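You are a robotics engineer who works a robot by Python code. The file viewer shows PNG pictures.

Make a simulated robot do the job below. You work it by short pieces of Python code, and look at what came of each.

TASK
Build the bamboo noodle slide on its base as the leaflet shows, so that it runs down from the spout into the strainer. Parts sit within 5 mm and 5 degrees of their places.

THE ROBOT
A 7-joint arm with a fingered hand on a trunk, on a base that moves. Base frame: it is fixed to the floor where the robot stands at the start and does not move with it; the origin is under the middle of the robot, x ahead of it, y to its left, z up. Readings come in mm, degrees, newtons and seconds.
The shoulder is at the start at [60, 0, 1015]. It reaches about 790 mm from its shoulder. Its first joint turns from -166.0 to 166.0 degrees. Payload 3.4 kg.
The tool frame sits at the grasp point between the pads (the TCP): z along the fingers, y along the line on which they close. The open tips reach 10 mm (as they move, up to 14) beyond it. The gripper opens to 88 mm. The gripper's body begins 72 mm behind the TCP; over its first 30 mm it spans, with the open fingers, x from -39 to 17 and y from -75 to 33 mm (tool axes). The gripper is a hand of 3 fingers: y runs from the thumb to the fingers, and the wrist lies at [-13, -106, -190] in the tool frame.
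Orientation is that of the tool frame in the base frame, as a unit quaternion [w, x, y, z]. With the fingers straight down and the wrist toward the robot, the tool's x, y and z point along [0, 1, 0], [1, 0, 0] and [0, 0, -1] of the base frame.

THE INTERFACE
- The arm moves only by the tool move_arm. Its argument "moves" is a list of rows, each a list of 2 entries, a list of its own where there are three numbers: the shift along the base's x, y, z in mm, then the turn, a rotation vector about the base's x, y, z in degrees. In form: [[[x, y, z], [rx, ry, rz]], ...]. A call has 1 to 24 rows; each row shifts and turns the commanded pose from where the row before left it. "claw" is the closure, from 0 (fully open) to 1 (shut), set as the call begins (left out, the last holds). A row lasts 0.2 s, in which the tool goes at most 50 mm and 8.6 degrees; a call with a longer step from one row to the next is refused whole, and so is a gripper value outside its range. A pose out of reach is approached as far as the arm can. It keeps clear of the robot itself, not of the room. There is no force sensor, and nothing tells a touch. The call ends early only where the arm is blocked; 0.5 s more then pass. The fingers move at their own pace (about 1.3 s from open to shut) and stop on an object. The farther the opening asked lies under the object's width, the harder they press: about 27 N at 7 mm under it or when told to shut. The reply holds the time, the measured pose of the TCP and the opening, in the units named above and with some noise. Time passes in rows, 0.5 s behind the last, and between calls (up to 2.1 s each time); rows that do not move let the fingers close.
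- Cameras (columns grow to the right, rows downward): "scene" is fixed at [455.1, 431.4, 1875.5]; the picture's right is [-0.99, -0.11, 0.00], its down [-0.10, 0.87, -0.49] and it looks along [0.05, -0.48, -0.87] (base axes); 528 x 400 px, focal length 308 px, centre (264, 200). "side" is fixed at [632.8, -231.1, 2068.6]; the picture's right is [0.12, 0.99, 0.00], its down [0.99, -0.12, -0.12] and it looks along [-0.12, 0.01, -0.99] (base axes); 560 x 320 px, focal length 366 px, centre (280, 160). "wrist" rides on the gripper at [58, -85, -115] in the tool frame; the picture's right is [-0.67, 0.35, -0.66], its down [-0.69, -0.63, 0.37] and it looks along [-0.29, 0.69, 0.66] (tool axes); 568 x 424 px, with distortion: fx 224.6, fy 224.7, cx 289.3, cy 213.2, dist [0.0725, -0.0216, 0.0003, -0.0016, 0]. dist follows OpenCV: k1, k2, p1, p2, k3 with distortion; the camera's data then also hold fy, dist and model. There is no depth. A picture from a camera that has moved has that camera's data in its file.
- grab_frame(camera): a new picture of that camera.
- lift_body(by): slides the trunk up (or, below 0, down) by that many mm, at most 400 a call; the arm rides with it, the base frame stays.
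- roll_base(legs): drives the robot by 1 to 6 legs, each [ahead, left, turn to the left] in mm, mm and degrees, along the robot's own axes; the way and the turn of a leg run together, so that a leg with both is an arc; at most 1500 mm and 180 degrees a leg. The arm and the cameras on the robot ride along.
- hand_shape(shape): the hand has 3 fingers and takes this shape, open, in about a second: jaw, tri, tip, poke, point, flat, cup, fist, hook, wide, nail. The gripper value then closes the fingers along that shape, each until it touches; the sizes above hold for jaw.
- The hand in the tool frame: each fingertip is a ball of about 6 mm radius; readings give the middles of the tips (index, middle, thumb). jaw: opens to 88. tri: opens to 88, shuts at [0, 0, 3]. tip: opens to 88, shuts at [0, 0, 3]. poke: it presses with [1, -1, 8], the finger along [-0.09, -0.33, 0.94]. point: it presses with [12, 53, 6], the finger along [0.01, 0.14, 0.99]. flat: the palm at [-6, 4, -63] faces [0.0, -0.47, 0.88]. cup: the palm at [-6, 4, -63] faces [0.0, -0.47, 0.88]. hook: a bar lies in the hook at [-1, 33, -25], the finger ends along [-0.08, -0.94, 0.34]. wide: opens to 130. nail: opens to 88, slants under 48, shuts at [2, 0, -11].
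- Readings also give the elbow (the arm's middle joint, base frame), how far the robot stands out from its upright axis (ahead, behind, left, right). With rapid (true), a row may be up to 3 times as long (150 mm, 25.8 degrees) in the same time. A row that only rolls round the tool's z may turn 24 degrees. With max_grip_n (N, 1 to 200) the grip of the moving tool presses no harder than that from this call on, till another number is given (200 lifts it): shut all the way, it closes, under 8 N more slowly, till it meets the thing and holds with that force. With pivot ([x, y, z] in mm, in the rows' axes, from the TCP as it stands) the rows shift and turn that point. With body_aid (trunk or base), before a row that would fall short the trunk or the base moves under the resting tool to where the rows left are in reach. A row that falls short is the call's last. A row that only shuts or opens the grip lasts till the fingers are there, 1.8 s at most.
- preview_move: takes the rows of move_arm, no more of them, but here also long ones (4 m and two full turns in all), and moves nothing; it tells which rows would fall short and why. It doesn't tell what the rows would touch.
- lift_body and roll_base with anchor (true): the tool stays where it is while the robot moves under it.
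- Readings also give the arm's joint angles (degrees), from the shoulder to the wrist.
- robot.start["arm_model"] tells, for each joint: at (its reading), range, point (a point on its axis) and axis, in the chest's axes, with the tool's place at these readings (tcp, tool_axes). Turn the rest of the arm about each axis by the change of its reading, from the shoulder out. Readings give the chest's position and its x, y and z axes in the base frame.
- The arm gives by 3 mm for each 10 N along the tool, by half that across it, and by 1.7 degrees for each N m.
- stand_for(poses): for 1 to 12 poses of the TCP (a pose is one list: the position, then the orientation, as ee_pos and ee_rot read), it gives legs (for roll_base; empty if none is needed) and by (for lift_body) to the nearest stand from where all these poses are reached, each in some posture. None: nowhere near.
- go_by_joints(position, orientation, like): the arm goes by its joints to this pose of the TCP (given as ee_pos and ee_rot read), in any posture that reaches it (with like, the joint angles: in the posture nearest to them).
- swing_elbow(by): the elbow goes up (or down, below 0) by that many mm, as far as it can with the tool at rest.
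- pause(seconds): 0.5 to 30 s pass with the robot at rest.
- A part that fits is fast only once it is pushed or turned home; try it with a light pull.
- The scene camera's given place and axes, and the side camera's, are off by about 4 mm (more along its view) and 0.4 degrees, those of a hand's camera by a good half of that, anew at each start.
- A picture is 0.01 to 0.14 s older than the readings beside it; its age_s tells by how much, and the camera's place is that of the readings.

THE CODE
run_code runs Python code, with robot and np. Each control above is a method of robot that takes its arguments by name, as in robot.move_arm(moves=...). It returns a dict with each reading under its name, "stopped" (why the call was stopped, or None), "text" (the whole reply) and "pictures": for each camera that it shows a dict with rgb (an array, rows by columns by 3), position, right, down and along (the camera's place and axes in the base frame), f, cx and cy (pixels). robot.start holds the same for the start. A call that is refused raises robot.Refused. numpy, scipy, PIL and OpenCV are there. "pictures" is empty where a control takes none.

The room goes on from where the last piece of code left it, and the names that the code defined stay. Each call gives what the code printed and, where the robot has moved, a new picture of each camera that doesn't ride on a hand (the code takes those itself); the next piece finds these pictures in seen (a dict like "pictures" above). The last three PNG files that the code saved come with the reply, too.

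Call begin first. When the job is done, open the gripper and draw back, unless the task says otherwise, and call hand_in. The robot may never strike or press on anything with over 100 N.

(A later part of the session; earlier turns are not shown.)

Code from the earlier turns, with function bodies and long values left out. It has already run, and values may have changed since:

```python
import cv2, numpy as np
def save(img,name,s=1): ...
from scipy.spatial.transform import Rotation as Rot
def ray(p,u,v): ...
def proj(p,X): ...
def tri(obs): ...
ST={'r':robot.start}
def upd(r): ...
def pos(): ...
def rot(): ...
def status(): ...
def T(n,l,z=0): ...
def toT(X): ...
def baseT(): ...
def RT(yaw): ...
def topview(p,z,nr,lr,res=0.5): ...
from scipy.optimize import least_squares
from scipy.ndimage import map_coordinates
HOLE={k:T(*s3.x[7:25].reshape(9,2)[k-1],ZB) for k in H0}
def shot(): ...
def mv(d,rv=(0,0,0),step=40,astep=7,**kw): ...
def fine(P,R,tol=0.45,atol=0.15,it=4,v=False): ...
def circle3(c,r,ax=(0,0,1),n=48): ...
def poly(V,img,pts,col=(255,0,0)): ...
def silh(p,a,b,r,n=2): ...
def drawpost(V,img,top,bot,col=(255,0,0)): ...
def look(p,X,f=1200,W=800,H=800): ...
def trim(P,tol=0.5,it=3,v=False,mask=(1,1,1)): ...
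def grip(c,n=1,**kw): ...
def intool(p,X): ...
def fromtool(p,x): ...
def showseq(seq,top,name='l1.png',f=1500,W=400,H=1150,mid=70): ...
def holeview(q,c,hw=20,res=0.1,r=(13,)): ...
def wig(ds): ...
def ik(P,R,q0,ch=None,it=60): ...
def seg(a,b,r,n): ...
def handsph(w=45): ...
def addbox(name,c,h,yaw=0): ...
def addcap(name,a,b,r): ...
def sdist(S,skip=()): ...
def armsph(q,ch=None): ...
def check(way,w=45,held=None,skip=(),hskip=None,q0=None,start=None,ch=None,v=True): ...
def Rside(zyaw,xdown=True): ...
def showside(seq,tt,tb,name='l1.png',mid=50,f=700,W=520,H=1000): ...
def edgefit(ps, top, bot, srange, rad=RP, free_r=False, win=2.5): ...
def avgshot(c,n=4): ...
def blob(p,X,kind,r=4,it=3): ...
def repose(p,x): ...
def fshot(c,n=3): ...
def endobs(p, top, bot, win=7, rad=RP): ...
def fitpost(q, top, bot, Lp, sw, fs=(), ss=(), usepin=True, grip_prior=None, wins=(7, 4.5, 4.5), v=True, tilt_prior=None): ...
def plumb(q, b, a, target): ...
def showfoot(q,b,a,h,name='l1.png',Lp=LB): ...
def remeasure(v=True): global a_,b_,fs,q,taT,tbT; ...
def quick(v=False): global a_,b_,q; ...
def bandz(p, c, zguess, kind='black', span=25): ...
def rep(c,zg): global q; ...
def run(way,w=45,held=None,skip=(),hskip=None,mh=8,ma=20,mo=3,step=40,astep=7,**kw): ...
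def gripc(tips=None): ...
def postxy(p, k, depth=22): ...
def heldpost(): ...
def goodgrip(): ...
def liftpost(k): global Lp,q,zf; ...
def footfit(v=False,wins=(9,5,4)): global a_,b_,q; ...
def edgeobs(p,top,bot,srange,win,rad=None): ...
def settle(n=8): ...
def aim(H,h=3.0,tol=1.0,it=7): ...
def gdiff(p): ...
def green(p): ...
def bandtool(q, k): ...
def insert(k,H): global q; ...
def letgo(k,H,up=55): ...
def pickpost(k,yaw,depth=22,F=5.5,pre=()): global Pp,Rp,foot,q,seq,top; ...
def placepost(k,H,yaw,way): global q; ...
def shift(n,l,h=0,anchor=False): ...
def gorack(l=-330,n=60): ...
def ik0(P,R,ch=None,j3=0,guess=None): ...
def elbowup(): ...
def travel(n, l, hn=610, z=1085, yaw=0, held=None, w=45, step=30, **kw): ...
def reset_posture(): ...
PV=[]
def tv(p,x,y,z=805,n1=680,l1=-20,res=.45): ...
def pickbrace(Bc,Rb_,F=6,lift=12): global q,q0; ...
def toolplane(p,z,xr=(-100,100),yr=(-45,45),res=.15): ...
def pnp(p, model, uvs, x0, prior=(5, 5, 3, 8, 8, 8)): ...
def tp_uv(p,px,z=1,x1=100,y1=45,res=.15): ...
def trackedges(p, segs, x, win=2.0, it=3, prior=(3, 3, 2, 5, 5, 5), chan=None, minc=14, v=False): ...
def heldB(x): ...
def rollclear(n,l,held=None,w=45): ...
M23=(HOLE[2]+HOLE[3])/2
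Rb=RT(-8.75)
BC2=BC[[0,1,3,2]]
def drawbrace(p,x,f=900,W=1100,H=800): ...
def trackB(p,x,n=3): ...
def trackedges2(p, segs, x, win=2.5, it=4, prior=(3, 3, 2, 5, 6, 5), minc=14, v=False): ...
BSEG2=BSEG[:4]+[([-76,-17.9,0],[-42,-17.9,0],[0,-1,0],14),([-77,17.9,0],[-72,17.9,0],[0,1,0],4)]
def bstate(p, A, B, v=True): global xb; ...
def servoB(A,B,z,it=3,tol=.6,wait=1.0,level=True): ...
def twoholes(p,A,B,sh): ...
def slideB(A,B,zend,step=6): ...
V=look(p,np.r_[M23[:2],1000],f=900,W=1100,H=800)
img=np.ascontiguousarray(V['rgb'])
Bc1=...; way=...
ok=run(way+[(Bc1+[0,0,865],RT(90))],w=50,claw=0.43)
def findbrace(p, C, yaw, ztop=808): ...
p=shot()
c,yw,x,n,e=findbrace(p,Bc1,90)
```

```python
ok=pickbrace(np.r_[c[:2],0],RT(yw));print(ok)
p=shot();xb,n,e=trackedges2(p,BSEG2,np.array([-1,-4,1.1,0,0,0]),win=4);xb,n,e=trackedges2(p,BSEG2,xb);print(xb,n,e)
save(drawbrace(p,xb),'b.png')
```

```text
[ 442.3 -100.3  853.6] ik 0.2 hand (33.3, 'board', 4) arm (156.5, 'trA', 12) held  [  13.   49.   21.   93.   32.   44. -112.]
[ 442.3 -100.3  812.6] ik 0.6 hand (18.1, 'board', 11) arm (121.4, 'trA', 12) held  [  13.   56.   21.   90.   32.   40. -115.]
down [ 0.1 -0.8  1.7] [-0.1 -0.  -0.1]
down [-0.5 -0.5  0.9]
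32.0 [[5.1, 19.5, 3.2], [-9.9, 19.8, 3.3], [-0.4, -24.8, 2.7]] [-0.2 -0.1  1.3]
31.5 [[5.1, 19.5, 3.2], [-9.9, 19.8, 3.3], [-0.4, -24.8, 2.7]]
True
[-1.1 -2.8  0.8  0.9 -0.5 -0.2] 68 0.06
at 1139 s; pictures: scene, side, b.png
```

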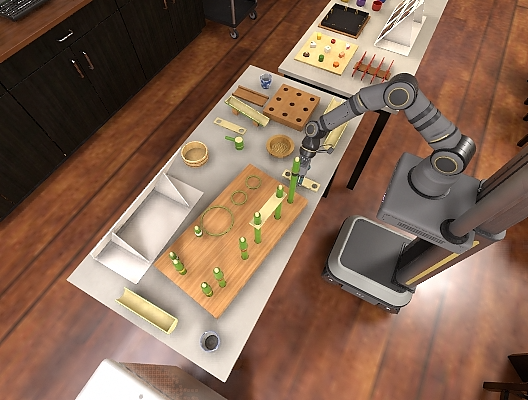

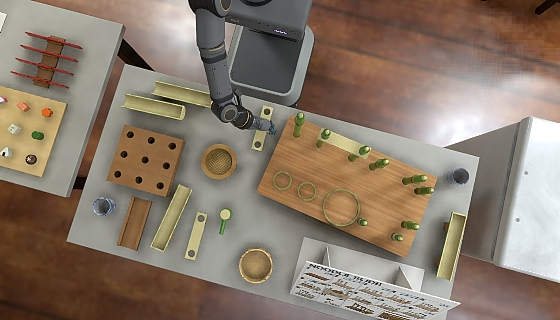

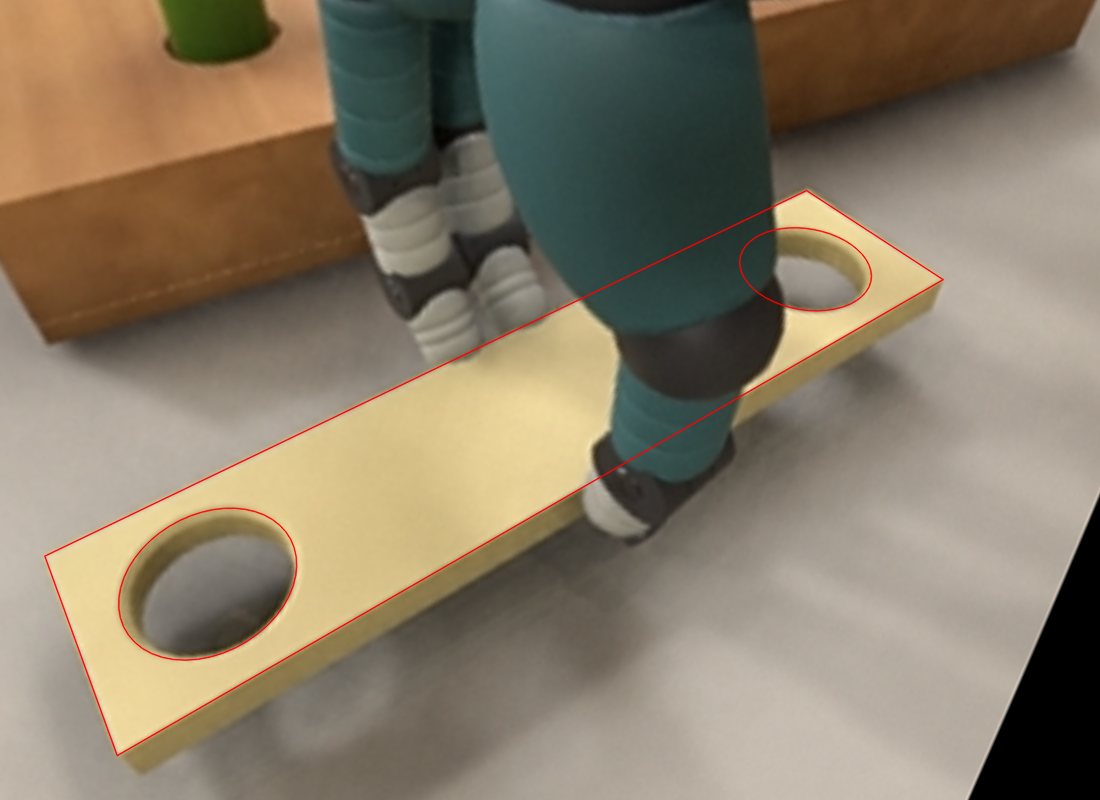

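```python
HB=heldB(xb);p0=toT(pos())
ok=run([(T(p0[0],p0[1]-5,880),rot())],w=36,held=HB,mh=2,mo=2,step=12)
ok=ok and run([(T(460,-170,980),RT(70)),(T(500,-220,1070),RT(30)),(T(520,-230,1150),RT(0))],w=36,held=HB,step=20,astep=5)
status();p=shot();xb,n,e=trackedges2(p,BSEG2,xb);print(xb,n,e,p['w'])
if ok and 25<p['w']<40:
    m=rollclear(-40,370,HB,36);print(m)
    if m[0]>15:
        shift(-40,370);upd(robot.pause(seconds=1));p=shot();xb,n,e=trackedges2(p,BSEG2,xb);print(xb,n,e,p['w'])
save(p['rgb'],'w.png',2)
```

```text
[ 440.4 -106.6  880. ] ik 0.5 hand (29.3, 'table', 0) arm (143.3, 'trA', 12) held (28.0, 'table', 38) [  13.   44.   20.   95.   33.   46. -112.]
[ 460. -170.  980.] ik 0.3 hand (70.6, 'board', 4) arm (171.9, 'black', 12) held (62.6, 'strainer', 0) [ 19.  28.  16.  98.  37.  51. -98.]
[ 500. -220. 1070.] ik 0.6 hand (137.3, 'black', 8) arm (238.3, 'black', 12) held (137.9, 'black', 38) [ 12.  16.   6.  97.  31.  41. -55.]
[ 520. -230. 1150.] ik 0.0 hand (204.4, 'black', 30) arm (275.3, 'black', 12) held (155.8, 'black', 38) [-2. 12. -4. 86.  2. 45. -2.]
t 1146.9 pos [394.3, -408.0, 1150.4] rot [0.002, 0.83, 0.557, 0.001] w 31.6 j [-1.5, 12.1, -3.6, 86.4, 1.9, 44.2, -1.7] elbow [6.5, -255.1, 1351.3] base [-132.2, -204.5, -21.4] trunk [-577.0, 13.0]
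[-1.1 -2.9  1.2  0.4 -0.8 -0.4] 57 0.11 31.6
(54.9, 'black', 14)
baseT [-35.5 363.3   0. ] hand [ 529.6  364.  1150.1] [-1.5, 12.1, -3.6, 86.4, 1.9, 44.3, -1.8]
[-1.2 -3.1  1.   0.7 -0.6 -0.3] 60 0.09 31.6
at 1151 s; pictures: scene, side, w.png
```

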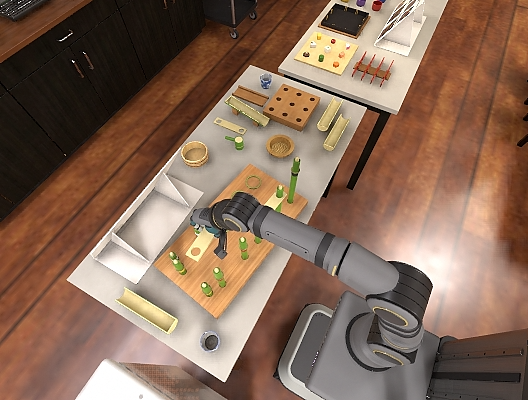

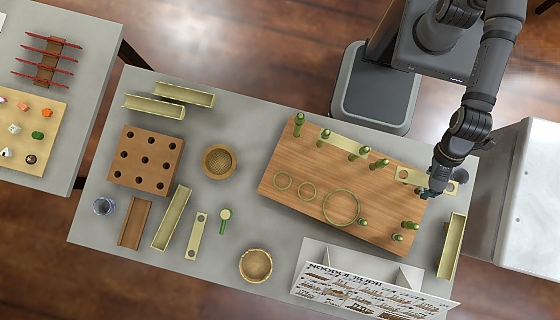

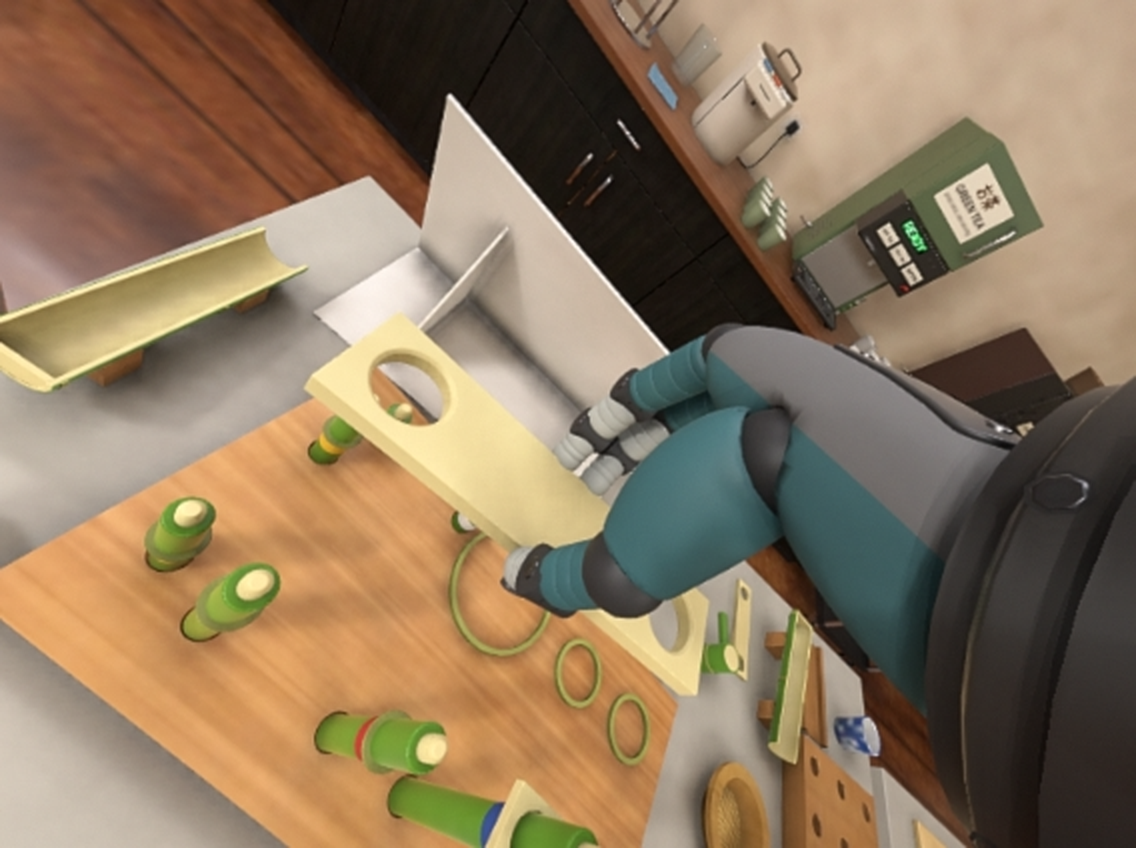

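```python
def pinviews(VS,ks,sh,off=None):
    ims=[]
    for p in VS:
        row=[]
        for k in ks:
            X=np.r_[HOLE[k][:2],sh]+(0 if off is None else off[k])
            d=np.linalg.norm(X-p['position'])
            V=look(p,X,f=10*d,W=300,H=360);img=np.ascontiguousarray(V['rgb'])
            poly(V,img,circle3(X,11));poly(V,img,circle3(X+[0,0,14],4),(0,0,255));row.append(img)
        ims.append(np.vstack(row))
    return np.hstack(ims)
M45=(HOLE[4]+HOLE[5])/2;VS=[]
for dn,dl,z in [(45,5,1070),(50,-15,1040),(22,0,1036)]:
    if run([(np.r_[M45[:2],z]+T(dn,dl),Rb)],w=36,held=HB,mo=10,step=20):
        upd(robot.pause(seconds=.7));VS.append(shot())
save(pinviews(VS,(4,5),991),'pins.png');bstate(VS[-1],HOLE[4],HOLE[5]);status()
```

```text
[ 532.1  357.6 1070. ] ik 0.5 hand (67.8, 'redB', 14) arm (193.4, 'blueB', 12) held (55.1, 'redB', 30) [-6. 15. -7. 97. -6. 31. 12.]
[ 537.1  337.6 1040. ] ik 0.5 hand (51.9, 'redA', 14) arm (156.9, 'blueB', 12) held (33.9, 'redB', 36) [-2. 18. -6. 99. -3. 26.  8.]
[ 509.1  352.6 1036. ] ik 0.6 hand (47.2, 'redB', 14) arm (161.9, 'blueB', 12) held (16.0, 'redB', 33) [ -6.  13.  -8. 107.  -6.  24.  13.]
xb [-1.2 -3.1  1.   0.3 -0.6 -0.3] 64 0.08 A [  19.5   -0.3 1037. ] B [  19.2   -0.2 1036.4] w 31.6 tcpz 1037.7
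t 1156.8 pos [605.1, 136.0, 1037.5] rot [-0.003, 0.87, 0.493, 0.002] w 31.6 j [-5.3, 13.3, -7.4, 106.0, -6.0, 24.2, 12.2] elbow [246.0, 300.6, 1351.4] base [103.1, 349.8, -22.0] trunk [-577.0, 13.0]
at 1157 s; pictures: scene, side, pins.png
```

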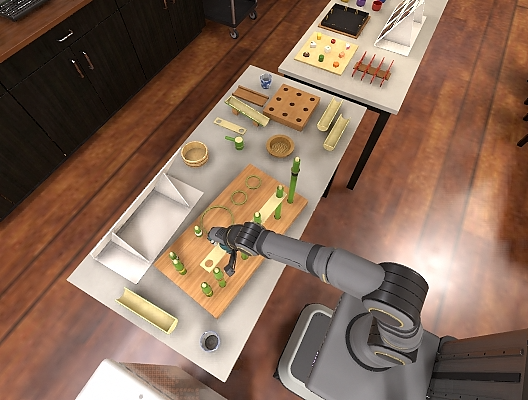

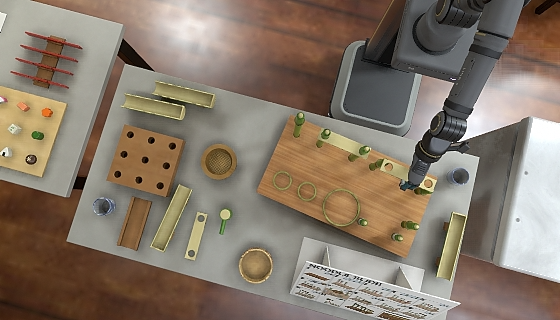

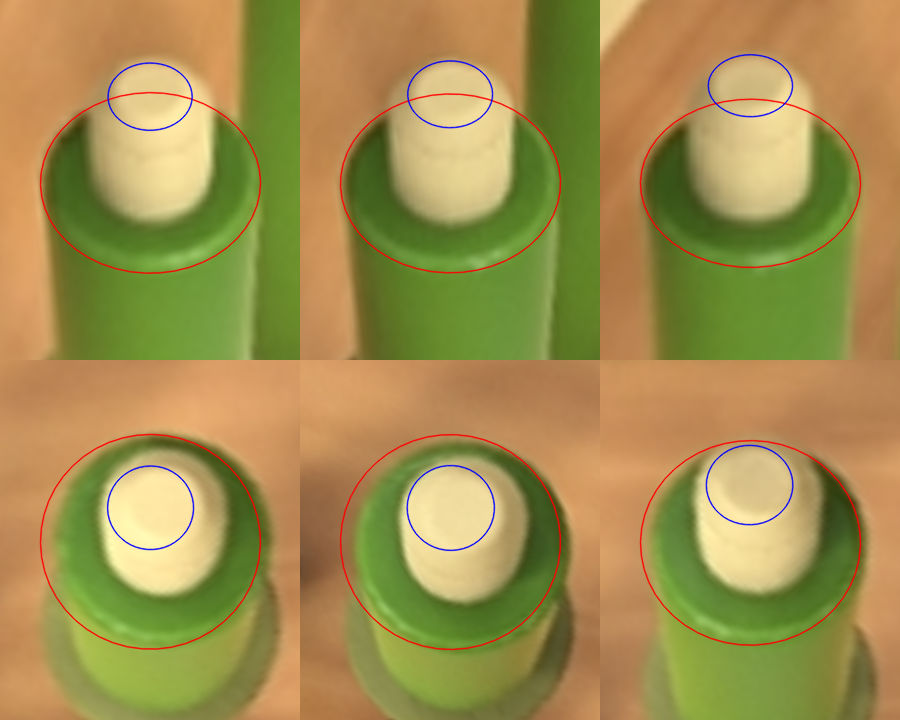

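```python
A_,B_=HOLE[4],HOLE[5]+T(0,-0.8)
p=servoB(A_,B_,1022)
print(check([(pos()+[0,0,-74],rot())],w=58)[0][:3])
r=mv([0,0,-18],step=4);p=servoB(A_,B_,1003.5,it=1,wait=.6)
save(twoholes(p,A_,B_,991),'h.png')
```

```text
xb [-1.2 -3.1  0.9  0.4 -0.6 -0.3] 65 0.08 A [  19.5   -0.3 1037. ] B [  19.2    0.6 1036.5] w 31.6 tcpz 1037.7
xb [-1.2 -3.1  1.   0.3 -0.6 -0.3] 67 0.08 A [  -0.1   -1.3 1022. ] B [  -0.6   -0.4 1021.5] w 31.6 tcpz 1022.7
xb [-1.2 -3.1  1.   0.3 -0.6 -0.3] 68 0.07 A [  -0.1   -1.3 1022. ] B [  -0.6   -0.4 1021.5] w 31.6 tcpz 1022.7
xb [-1.2 -3.   1.   0.3 -0.6 -0.3] 67 0.08 A [  -0.1    0.5 1021.7] B [   0.4    1.2 1021.1] w 31.6 tcpz 1022.4
[489.8 354.3 948.1] ik 0.5 hand (24.6, 'redA', 22) arm (117.7, 'redA', 12) held  [ -9.  20. -11. 117. -11.   7.  19.]
(np.float64(0.5395679704293639), 24.6, 117.7)
xb [-1.2 -3.1  1.   0.5 -0.6 -0.3] 66 0.1 A [   0.3   -0.1 1004.1] B [   0.8    0.6 1003.6] w 31.6 tcpz 1004.8
at 1165 s; pictures: scene, side, h.png
```

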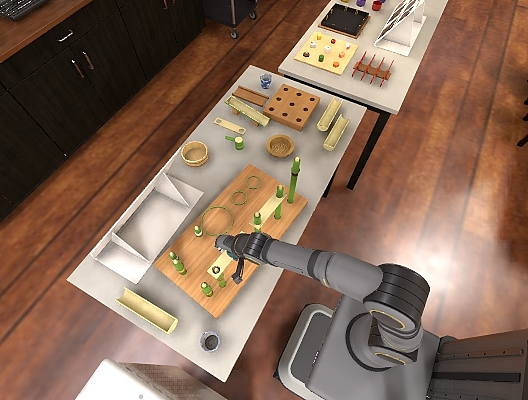

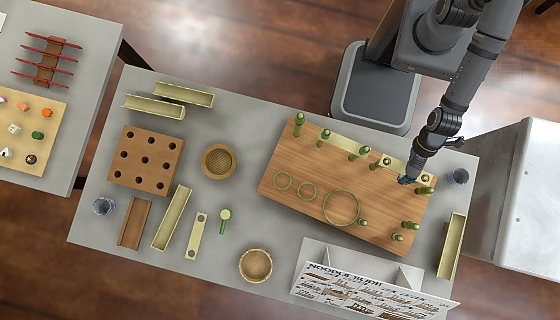

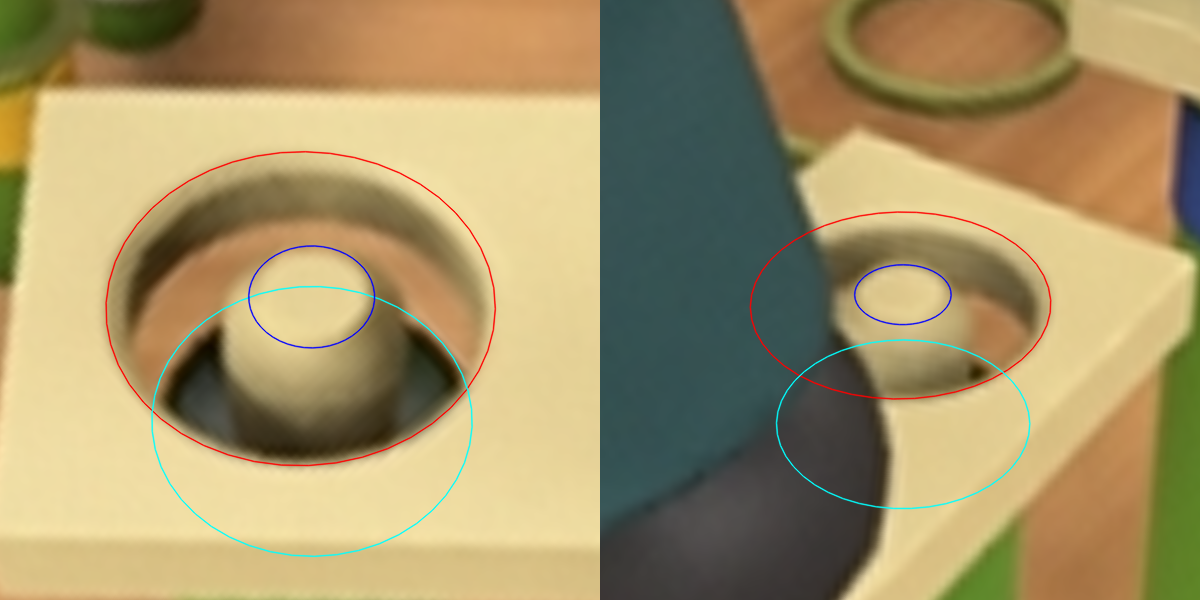

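```python
p=slideB(A_,B_,950.5,step=5)
for i in range(3):
    if xb[2]<0.1 or p['P'][2]>953: break
    r=mv([0,0,-1.3],step=2);p=shot();h=bstate(p,A_,B_)
save(p['rgb'],'w.png',2);status()
```

```text
xb [-1.2 -3.2  0.9  0.5 -0.5 -0.4] 68 0.08 A [   0.3   -0.2 1004.1] B [   0.7    0.6 1003.7] w 31.6 tcpz 1004.8
xb [-1.2 -3.1  1.   0.4 -0.6 -0.3] 67 0.09 A [  0.   -0.1 998.8] B [  0.6   0.7 998.2] w 31.6 tcpz 999.5
xb [-1.2 -3.1  0.9  0.4 -0.7 -0.3] 67 0.08 A [ -1.    0.1 993.5] B [ -0.5   0.9 992.7] w 31.6 tcpz 994.0
xb [-1.1 -2.9  1.2  0.1 -0.9 -0.1] 65 0.09 A [ -0.5   0.1 989.1] B [  0.4   0.8 987.9] w 31.6 tcpz 989.7
xb [-1.3 -3.3  0.7  0.9 -0.3 -0.6] 51 0.08 A [  0.4  -0.6 984.6] B [  0.5   0.2 984.7] w 31.6 tcpz 985.3
xb [-1.2 -2.8  1.   0.7 -0.7 -0.6] 53 0.13 A [  0.9  -0.2 978.9] B [  0.9   0.7 978.2] w 31.6 tcpz 979.5
xb [-1.2 -3.   0.8  0.9 -0.6 -0.7] 44 0.15 A [  0.2  -1.3 973.7] B [ -0.1  -0.4 973.1] w 31.6 tcpz 974.2
xb [-1.3 -3.1  0.6  1.2 -0.2 -0.9] 46 0.11 A [  0.   -1.  968.4] B [ -0.6  -0.1 968.6] w 31.6 tcpz 969.2
xb [-1.3 -3.1  0.7  1.5 -0.1 -0.8] 50 0.11 A [ -0.3  -1.  962.8] B [ -0.6  -0.1 963.1] w 31.6 tcpz 963.6
xb [-1.2 -2.9  0.9  1.1 -0.6 -0.7] 51 0.15 A [  0.1   0.2 959.1] B [ -0.1   1.1 958.5] w 31.6 tcpz 959.7
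xb [-1.3 -3.   0.7  1.4 -0.3 -0.8] 46 0.13 A [  0.3  -0.7 954.6] B [ -0.1   0.2 954.8] w 31.6 tcpz 955.4
xb [-1.4 -3.   0.6  1.8  0.2 -0.9] 46 0.18 A [  0.5  -1.2 948.8] B [ -0.1  -0.2 949.9] w 31.6 tcpz 949.9
xb [-1.3 -3.   0.4  1.  -0.2 -0.7] 44 0.15 A [  0.4  -1.  949. ] B [  0.1  -0.1 949.2] w 31.5 tcpz 949.5
xb [-1.5 -2.7 -0.8  0.3 -0.5 -0.6] 47 0.12 A [  0.3  -0.8 948.7] B [  0.2   0.1 948.4] w 31.6 tcpz 947.8
t 1175.8 pos [586.7, 144.0, 947.9] rot [0.0, 0.871, 0.491, 0.002] w 31.6 j [-8.8, 20.2, -11.1, 116.2, -10.0, 7.4, 18.6] elbow [273.3, 297.5, 1335.5] base [103.1, 349.8, -22.0] trunk [-577.0, 13.0]
at 1176 s; pictures: scene, side, w.png
```

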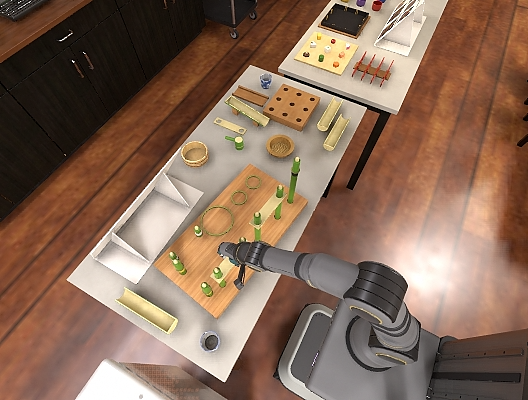

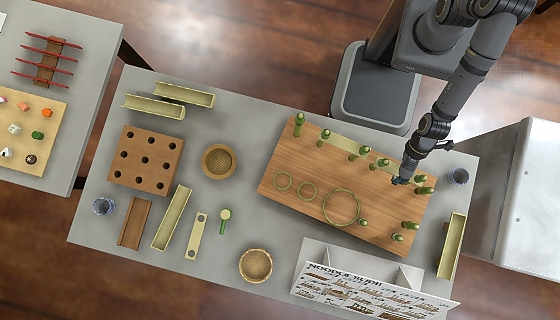

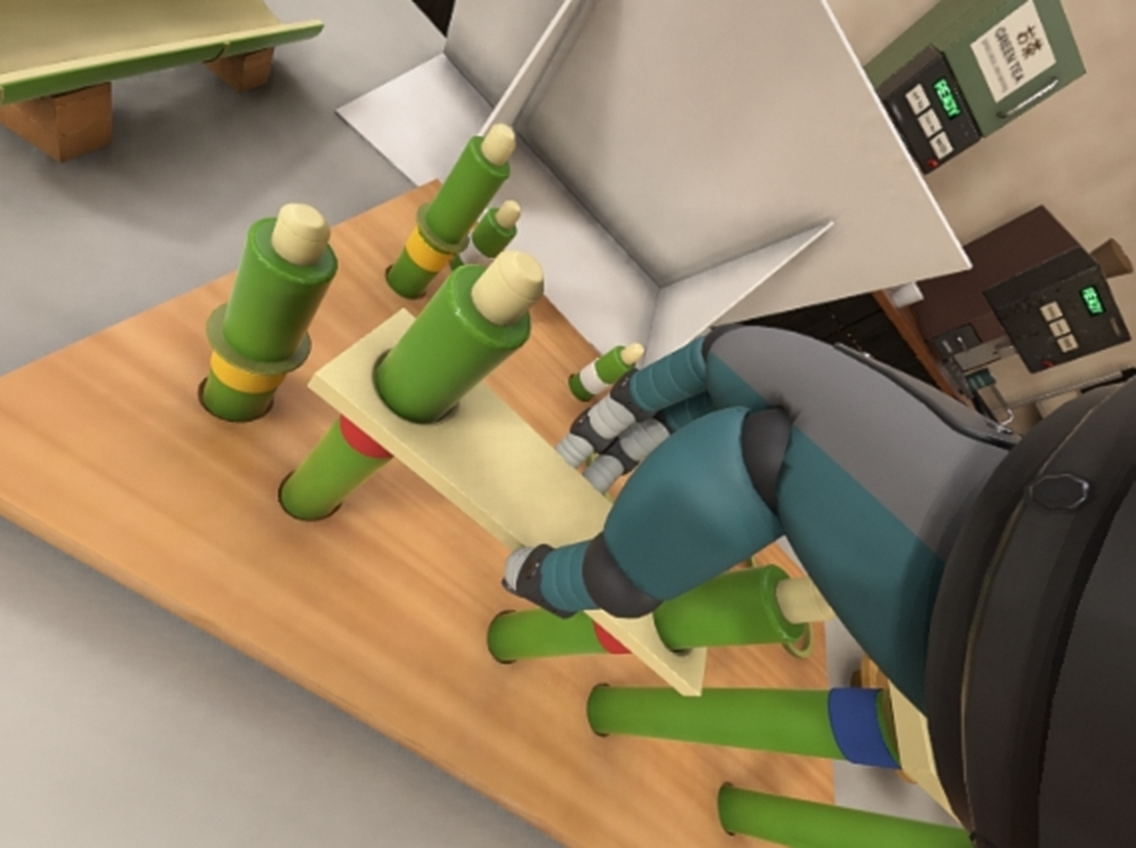

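```python
mv([0,0,1.0]);grip(0.36);upd(robot.pause(seconds=.5))
ok=run([(pos()+[0,0,100],rot())],w=58,step=20)
addbox('brace45',np.r_[M45[:2],944.7],[18,78.6,4],-8.75)
p=shot();V=look(p,np.r_[M45[:2],948],f=900,W=1000,H=700);img=np.ascontiguousarray(V['rgb'])
poly(V,img,np.r_[M45[:2],948.7]+RT(-8.75).apply(np.vstack([BC2,BC2[:1]])));save(img,'b.png')
RV=[]
ok=run([(T(540,350,1150),RT(0))],w=58,step=30)
for l in (170,-10,-200):
    m=rollclear(-20,l,None,58);print(m)
    if not ok or m[0]<15: break
    shift(-20,l);upd(robot.pause(seconds=.5));RV.append(shot())
save(np.hstack([topview(q_,838,(540,740),(-70,310),res=.5) for q_ in RV[:2]]),'rings.png')
```

```text
[ 489.8  353.1 1046.3] ik 0.4 hand (34.1, 'redA', 22) arm (127.0, 'blueB', 12) held  [ -7.   8.  -8. 111.  -8.  24.  14.]
[ 540.  350. 1150.] ik 0.6 hand (69.0, 'redB', 14) arm (191.0, 'blueB', 12) held  [ 0. 15. -4. 83.  5. 46. -6.]
(89.9, 'blueB', 14)
baseT [-22.7 167.3  -0.5] hand [ 553.6  156.  1149.9] [0.3, 14.8, -4.2, 82.8, 4.8, 45.8, -5.9]
(75.0, 'black', 14)
baseT [-16.9  -3.   -0.4] hand [ 557.2  -20.9 1148.7] [0.3, 14.8, -4.2, 82.8, 4.8, 45.8, -5.9]
(82.4, 'black', 18)
baseT [ -19.2 -197.    -0.1] hand [ 554.6 -217.7 1150. ] [0.3, 14.8, -4.2, 82.8, 4.8, 45.8, -5.9]
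at 1188 s; pictures: scene, side, b.png, rings.png
```

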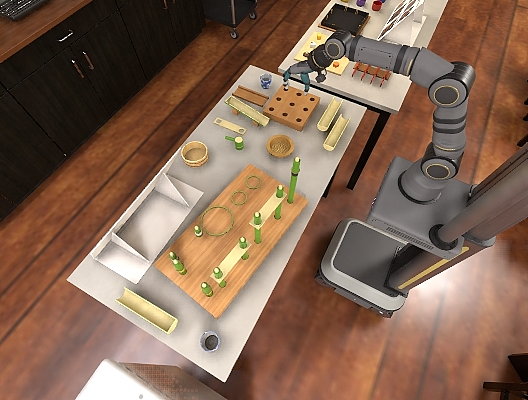

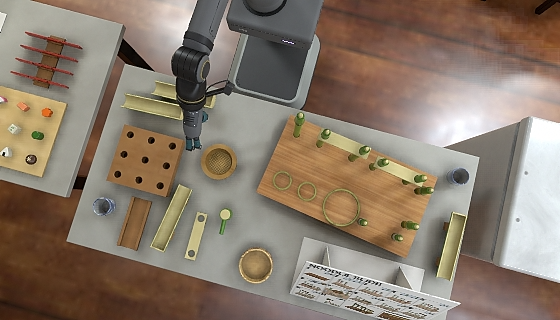

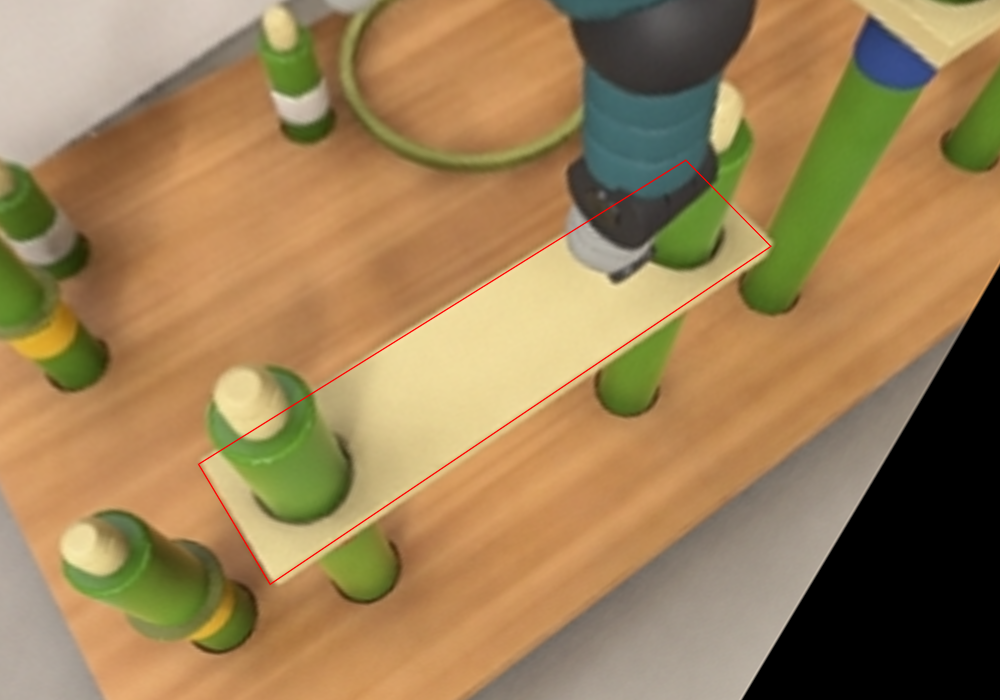

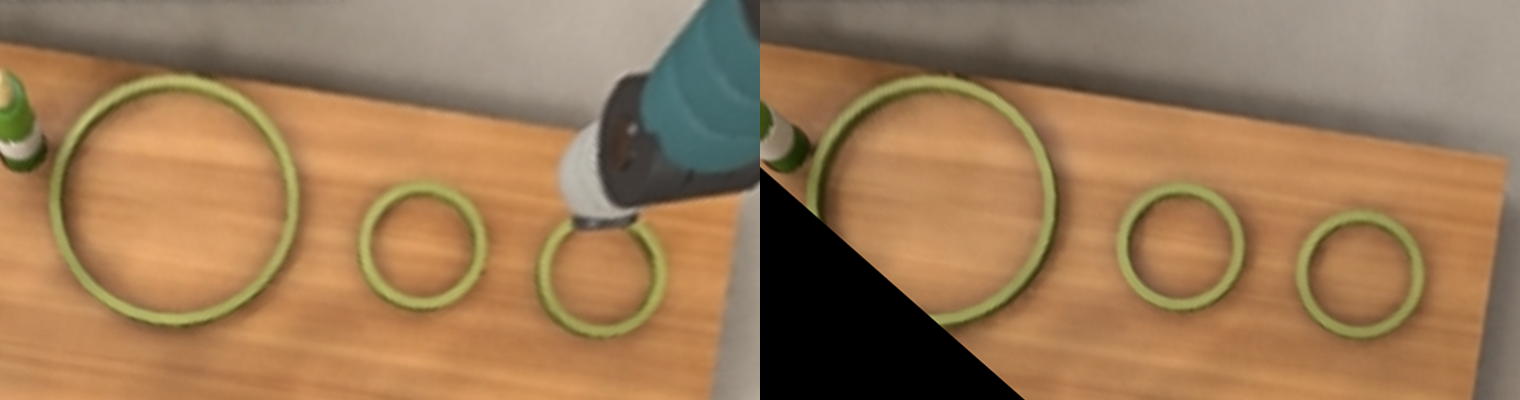

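```python
shift(90,-270)
FV=[]
for n_,l_,z_,yw_ in [(700,-330,1000,0),(760,-290,960,0),(760,-215,960,0),(740,-130,960,10)]:
    if run([(T(n_,l_,z_),RT(yw_))],w=58,step=30):
        upd(robot.pause(seconds=.5));FV.append(shot())
save(np.hstack([topview(q_,808,(620,940),(-350,-60),res=.4) for q_ in FV[:2]]),'far1.png')
save(np.hstack([topview(q_,808,(620,940),(-350,-60),res=.4) for q_ in FV[2:]]),'far2.png');status()
```

```text
baseT [  87.7 -273.6   -0.5] hand [ 662.3 -290.2 1149. ] [0.3, 14.8, -4.2, 82.8, 4.8, 45.8, -5.9]
[ 700. -330. 1000.] ik 0.3 hand (142.7, 'trC', 0) arm (283.8, 'trA', 0) held  [  8.  31.  -0.  88.  13.  25. -19.]
[ 760. -290.  960.] ik 0.6 hand (90.5, 'trC', 0) arm (254.1, 'trC', 12) held  [  0.  47.  -4.  70.  10.  27. -10.]
[ 760. -215.  960.] ik 0.2 hand (90.3, 'trC', 4) arm (214.1, 'black', 6) held  [-12.  47. -10.  69.   7.  27.   2.]
[ 740. -130.  960.] ik 0.3 hand (90.8, 'spout', 0) arm (175.9, 'black', 9) held  [-18.  46.  -7.  72.   5.  26.   0.]
t 1197.2 pos [637.3, -395.9, 960.4] rot [-0.003, 0.777, 0.63, 0.0] w 55.9 j [-16.9, 46.4, -6.0, 70.3, 5.4, 26.7, -0.2] elbow [246.7, -328.7, 1259.3] base [-21.2, -286.4, -22.5] trunk [-577.0, 13.0]
at 1197 s; pictures: scene, side, far1.png, far2.png
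```

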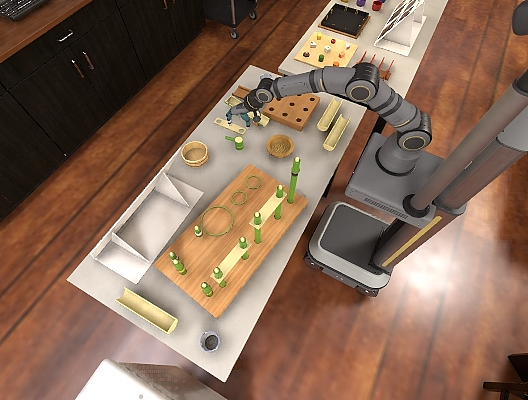

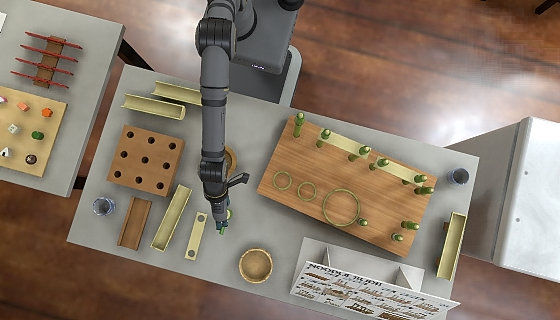

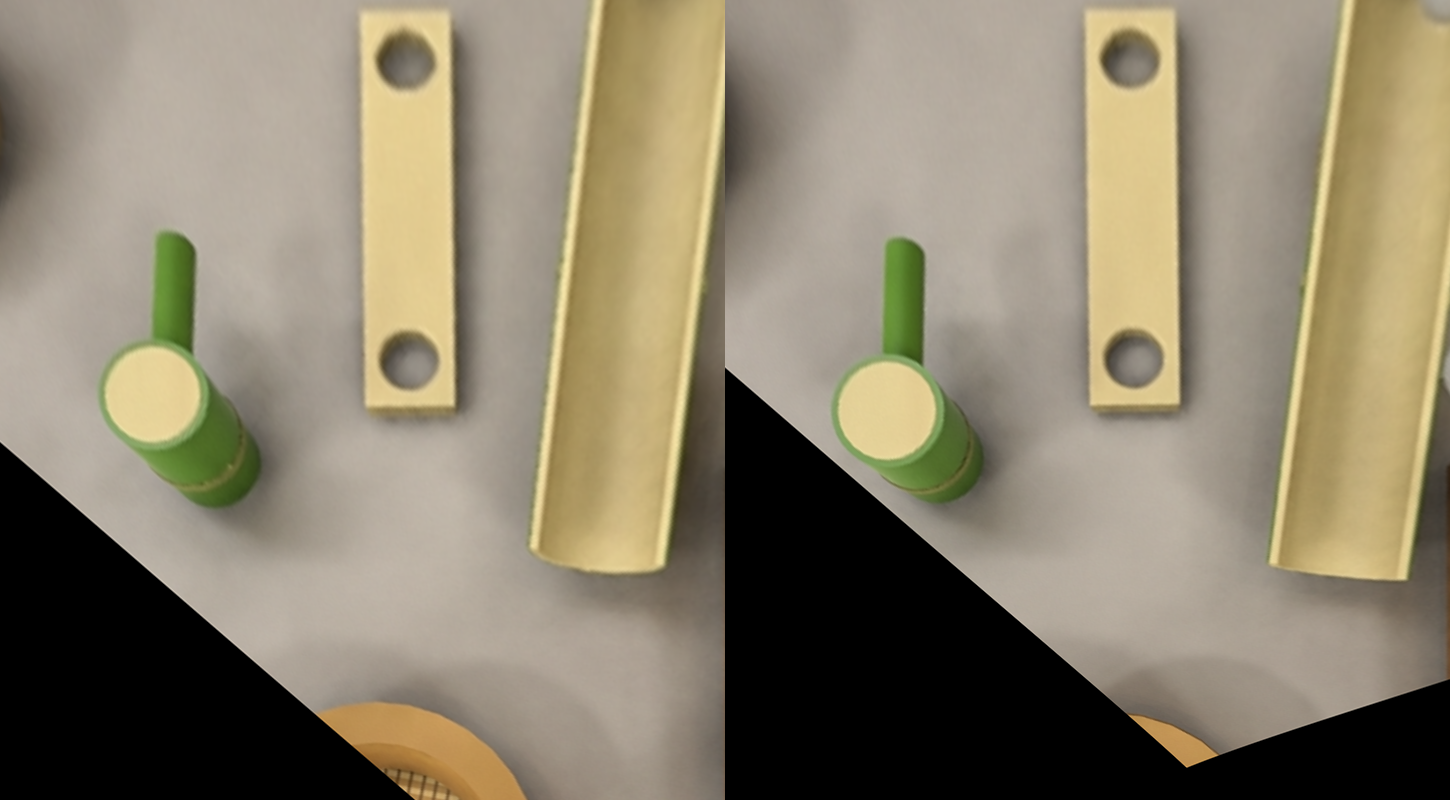

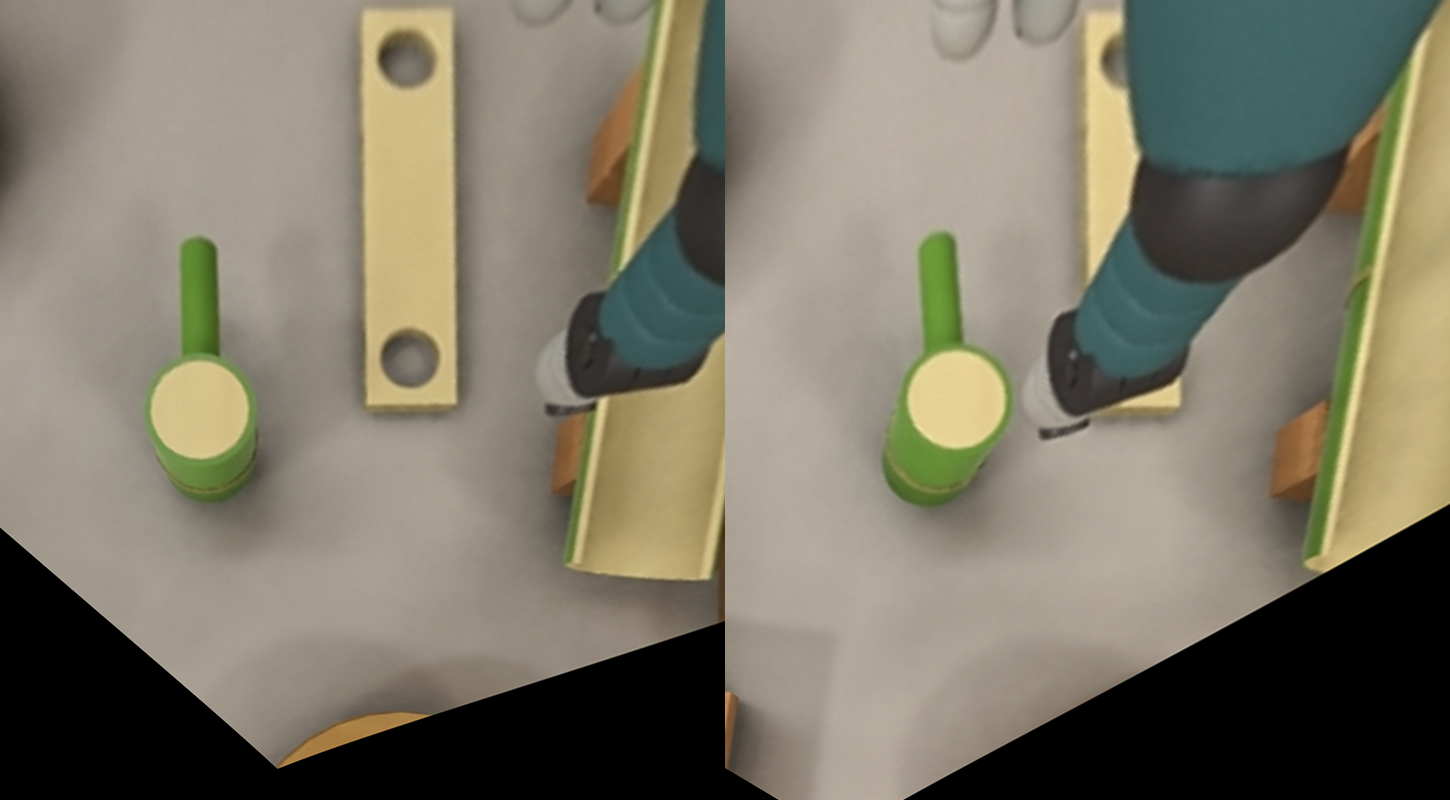

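```python
def tvtri(obs,z=808,n1=940,l1=-60,res=.4):
    X,e=tri([(p,*proj(p,T(n1-res*y,l1-res*x,z))) for p,x,y in obs]);return X,e
for nm,pts in dict(spouttop=[(153,395),(162,410),(200,409),(232,398)],nozzle=[(175,238),(180,243),(198,243),(213,238)],CL=[(530,548),(545,563),(567,562),(581,555)],CR=[(667,567),(684,579),(711,578)]).items():
    X,e=tvtri([(q_,*xy) for q_,xy in zip(FV,pts)]);print(nm,toT(X),e)
c3,yw3,x,n,e=findbrace(FV[1],T(856.6,-223.3),-90);print(toT(c3),yw3,n,e)
c3,yw3,x,n,e=findbrace(FV[2],T(856.6,-223.3),-90);print(toT(c3),yw3,n,e)
run([(T(770,-224,920),RT(0))],w=58)
upd(robot.hand_shape(shape='poke'));print(ST['r']['text'])
p=shot();save(p['rgb'],'w.png',2)
```

```text
spouttop [ 759.3 -142.7  850.7] [0.7 0.4 0.7 0.1]
nozzle [ 828.4 -140.7  830.2] [0.3 0.2 0.4 0.2]
CL [ 711.  -272.9  835. ] [0.7 0.6 0.8 0.9]
CR [ 704.  -321.8  839.4] [1.  0.4 0.8]
[ 856.4 -222.9  809.4] -89.3248663228259 84 0.06
[ 856.5 -223.3  809.3] -89.34559299142838 84 0.08
[ 770. -224.  920.] ik 0.3 hand (65.6, 'trC', 4) arm (181.8, 'black', 9) held  [-9. 53. -8. 66.  7. 24.  1.]
t: 1200.0
ee_pos: [629.1, -497.5, 920.0]
ee_rot: [0.002, 0.828, 0.561, 0.002]
grip_width: 0.1
shape: poke
fingertips: [[1.1, 3.9, 3.1], [-7.7, -3.3, -37.1], [10.1, 2.2, -33.5]]
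joint angles: [-8.6, 53.7, -7.5, 65.7, 7.2, 23.7, -0.1]
elbow: [259.2, -368.8, 1230.4]
trunk travel left (down, up): [-577.0, 13.0]
robot x, y, heading: [-21.2, -286.4, -22.5]
stands out: [719.0, 280.0, 276.0, 280.0]
chest position: [-21.2, -286.3, 1103.2]
chest axes: [[0.9248, -0.3804, -0.0002], [0.3804, 0.9248, -0.0006], [0.0004, 0.0005, 1.0]]
at 1200 s; pictures: scene, side, w.png
```

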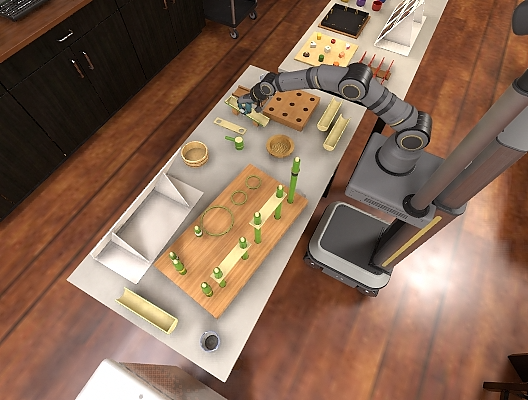

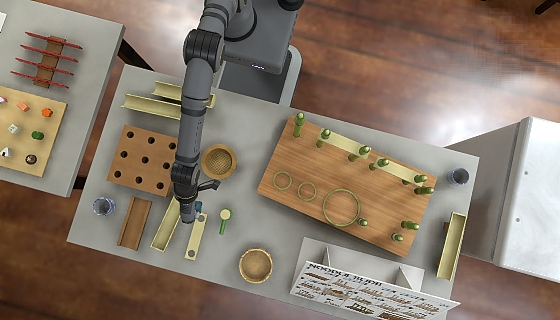

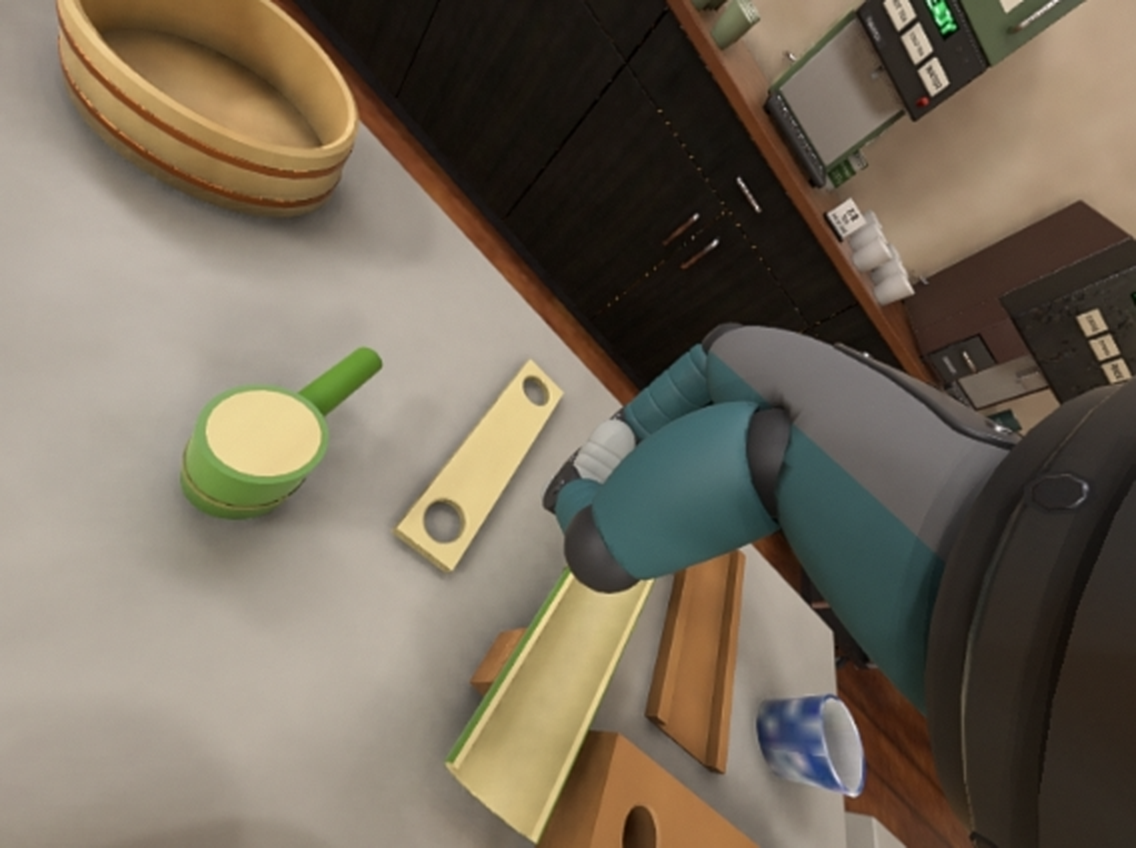

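```python
addcap('trC',T(725,-300,820),T(905,-324,838),27);addcap('spout',T(759.3,-142.7,810),T(759.3,-142.7,840),19);addcap('nozzle',T(770,-142,832),T(828,-141,828),7)
tipc=np.array([1.1,3.9,3.1]);Rq=RT(0)
Hn=T(796.5,-223.9,0)
Pq=Hn+[0,0,807.2]-Rq.apply(tipc)
print(check([(Pq+[0,0,30],Rq),(Pq,Rq),(Pq+T(-108,0),Rq)],w=4,skip=('table',))[0][:3])
if run([(Pq+[0,0,30],Rq)],w=4):
    fine(Pq+[0,0,30],Rq,it=1);mv([0,0,-18],step=6);p=trim(Pq+[0,0,12],it=2)
    V=look(p,Hn+[0,0,808],f=1500,W=700,H=700);img=np.ascontiguousarray(V['rgb']);poly(V,img,circle3(Hn+[0,0,808.5],12.5));poly(V,img,circle3(fromtool(p,p['tips'][0]),6,V['along']),(0,255,255));save(img,'h.png');print(p['tips'],toT(fromtool(p,p['tips'][0])))
```

```text
[ 792.6 -225.   840.3] ik 0.6 hand (41.2, 'trC', 4) arm (143.4, 'trC', 12) held  [-8. 70. -8. 52.  8. 22.  1.]
[ 792.6 -225.   810.3] ik 0.3 hand (36.8, 'trC', 11) arm (115.4, 'trC', 12) held  [-8. 74. -8. 49.  8. 20.  1.]
[ 684.6 -225.   810.3] ik 0.5 hand (-1.3, 'strainer2', 18) arm (118.1, 'strainer', 12) held  [-9. 52. -5. 93.  8. -2. -1.]
(np.float64(0.5719989638422412), 41.2, 143.4)
[ 792.6 -225.   840.3] ik 0.6 hand (29.3, 'table', 0) arm (143.4, 'trC', 12) held  [-8. 70. -8. 52.  8. 22.  1.]
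[[  1.9   0.    2.7]
 [ -8.1  -2.6 -39.1]
 [  4.8  -2.9 -34.6]] [ 792.  -223.1  818.7]
at 1204 s; pictures: scene, side, h.png
```

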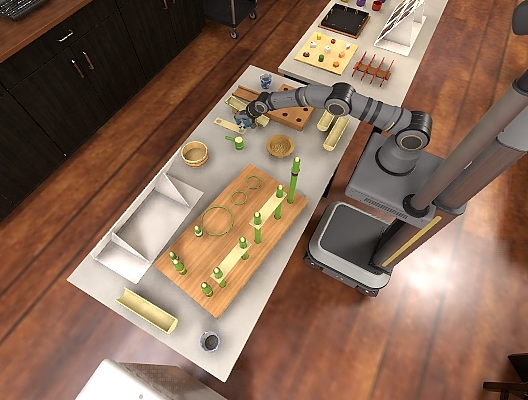

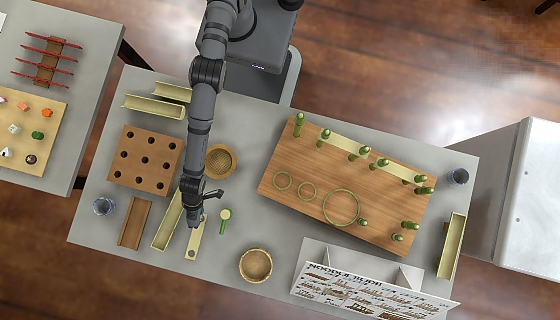

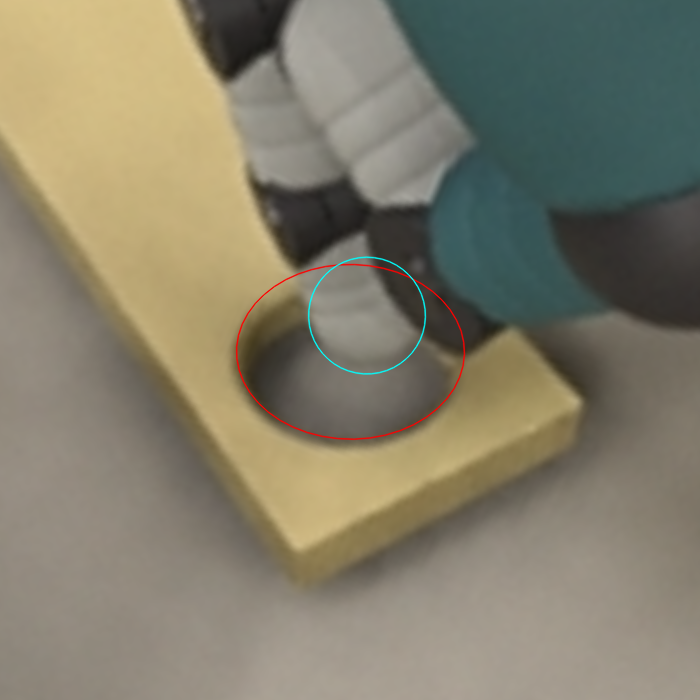

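```python
print(type(PV),len(PV),[toT(q_['P']) for q_ in PV])
def fitring(pics,c,r,z,sel,win=6,n=72,it=3,fixz=False,v=True):
    # fit a horizontal circle to the boundary where sel(rgb) goes from True (inside) to False (outside)
    x=np.array([c[0],c[1],z,r],float)
    for k in range(it):
        O=[]
        for p in pics:
            im=p['rgb'].astype(float)
            for t in np.linspace(0,2*np.pi,n,endpoint=False):
                d=np.array([np.cos(t),np.sin(t),0]);ts=np.linspace(-1,1,41)*win*(1 if k==0 else .6)
                X=x[:3]+(x[3]+ts)[:,None]*d
                if ((X-p['position'])@p['along']).min()<30: continue
                uv=proj(p,X)
                if uv.min()<2 or uv[:,0].max()>im.shape[1]-3 or uv[:,1].max()>im.shape[0]-3: continue
                pr=np.stack([map_coordinates(im[...,ch],[uv[:,1],uv[:,0]],order=1) for ch in range(3)],1)
                s=sel(pr,d,p,X[20])
                if s is None or s[:4].mean()<.8 or s[-4:].mean()>.2: continue
                j=np.clip(s,0,1).sum()-.5;O.append((p,np.array([np.interp(j,np.arange(41),uv[:,0]),np.interp(j,np.arange(41),uv[:,1])])))
        rays=[ray(p,*uv) for p,uv in O];o=np.array([a for a,b in rays]);dd=np.array([b for a,b in rays])
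        def rs(x):
            X=o+dd*((x[2]-o[:,2])/dd[:,2])[:,None];return np.r_[np.linalg.norm(X[:,:2]-x[:2],axis=1)-x[3],(x[2]-z)*(10 if fixz else .02)]
        s=least_squares(rs,x,loss='soft_l1',f_scale=.4);x=s.x
    if v: print('ring',toT(x[:3]),'r',round(x[3],2),len(O),'med err',round(float(np.median(np.abs(s.fun))),2))
    return x
save(np.hstack([topview(q_,830,(520,680),(-290,-130),res=.4) for q_ in list(PV)[:3]+[RV[2]]]),'s.png')
```

```text
<class 'list'> 4 [array([ 502. , -200.7,  979.7]), array([ 470.1, -130.3,  902.5]), array([ 479.6, -260.3,  918.1]), array([ 400.9, -239.6,  889.8])]
at 1204 s; pictures: s.png
```

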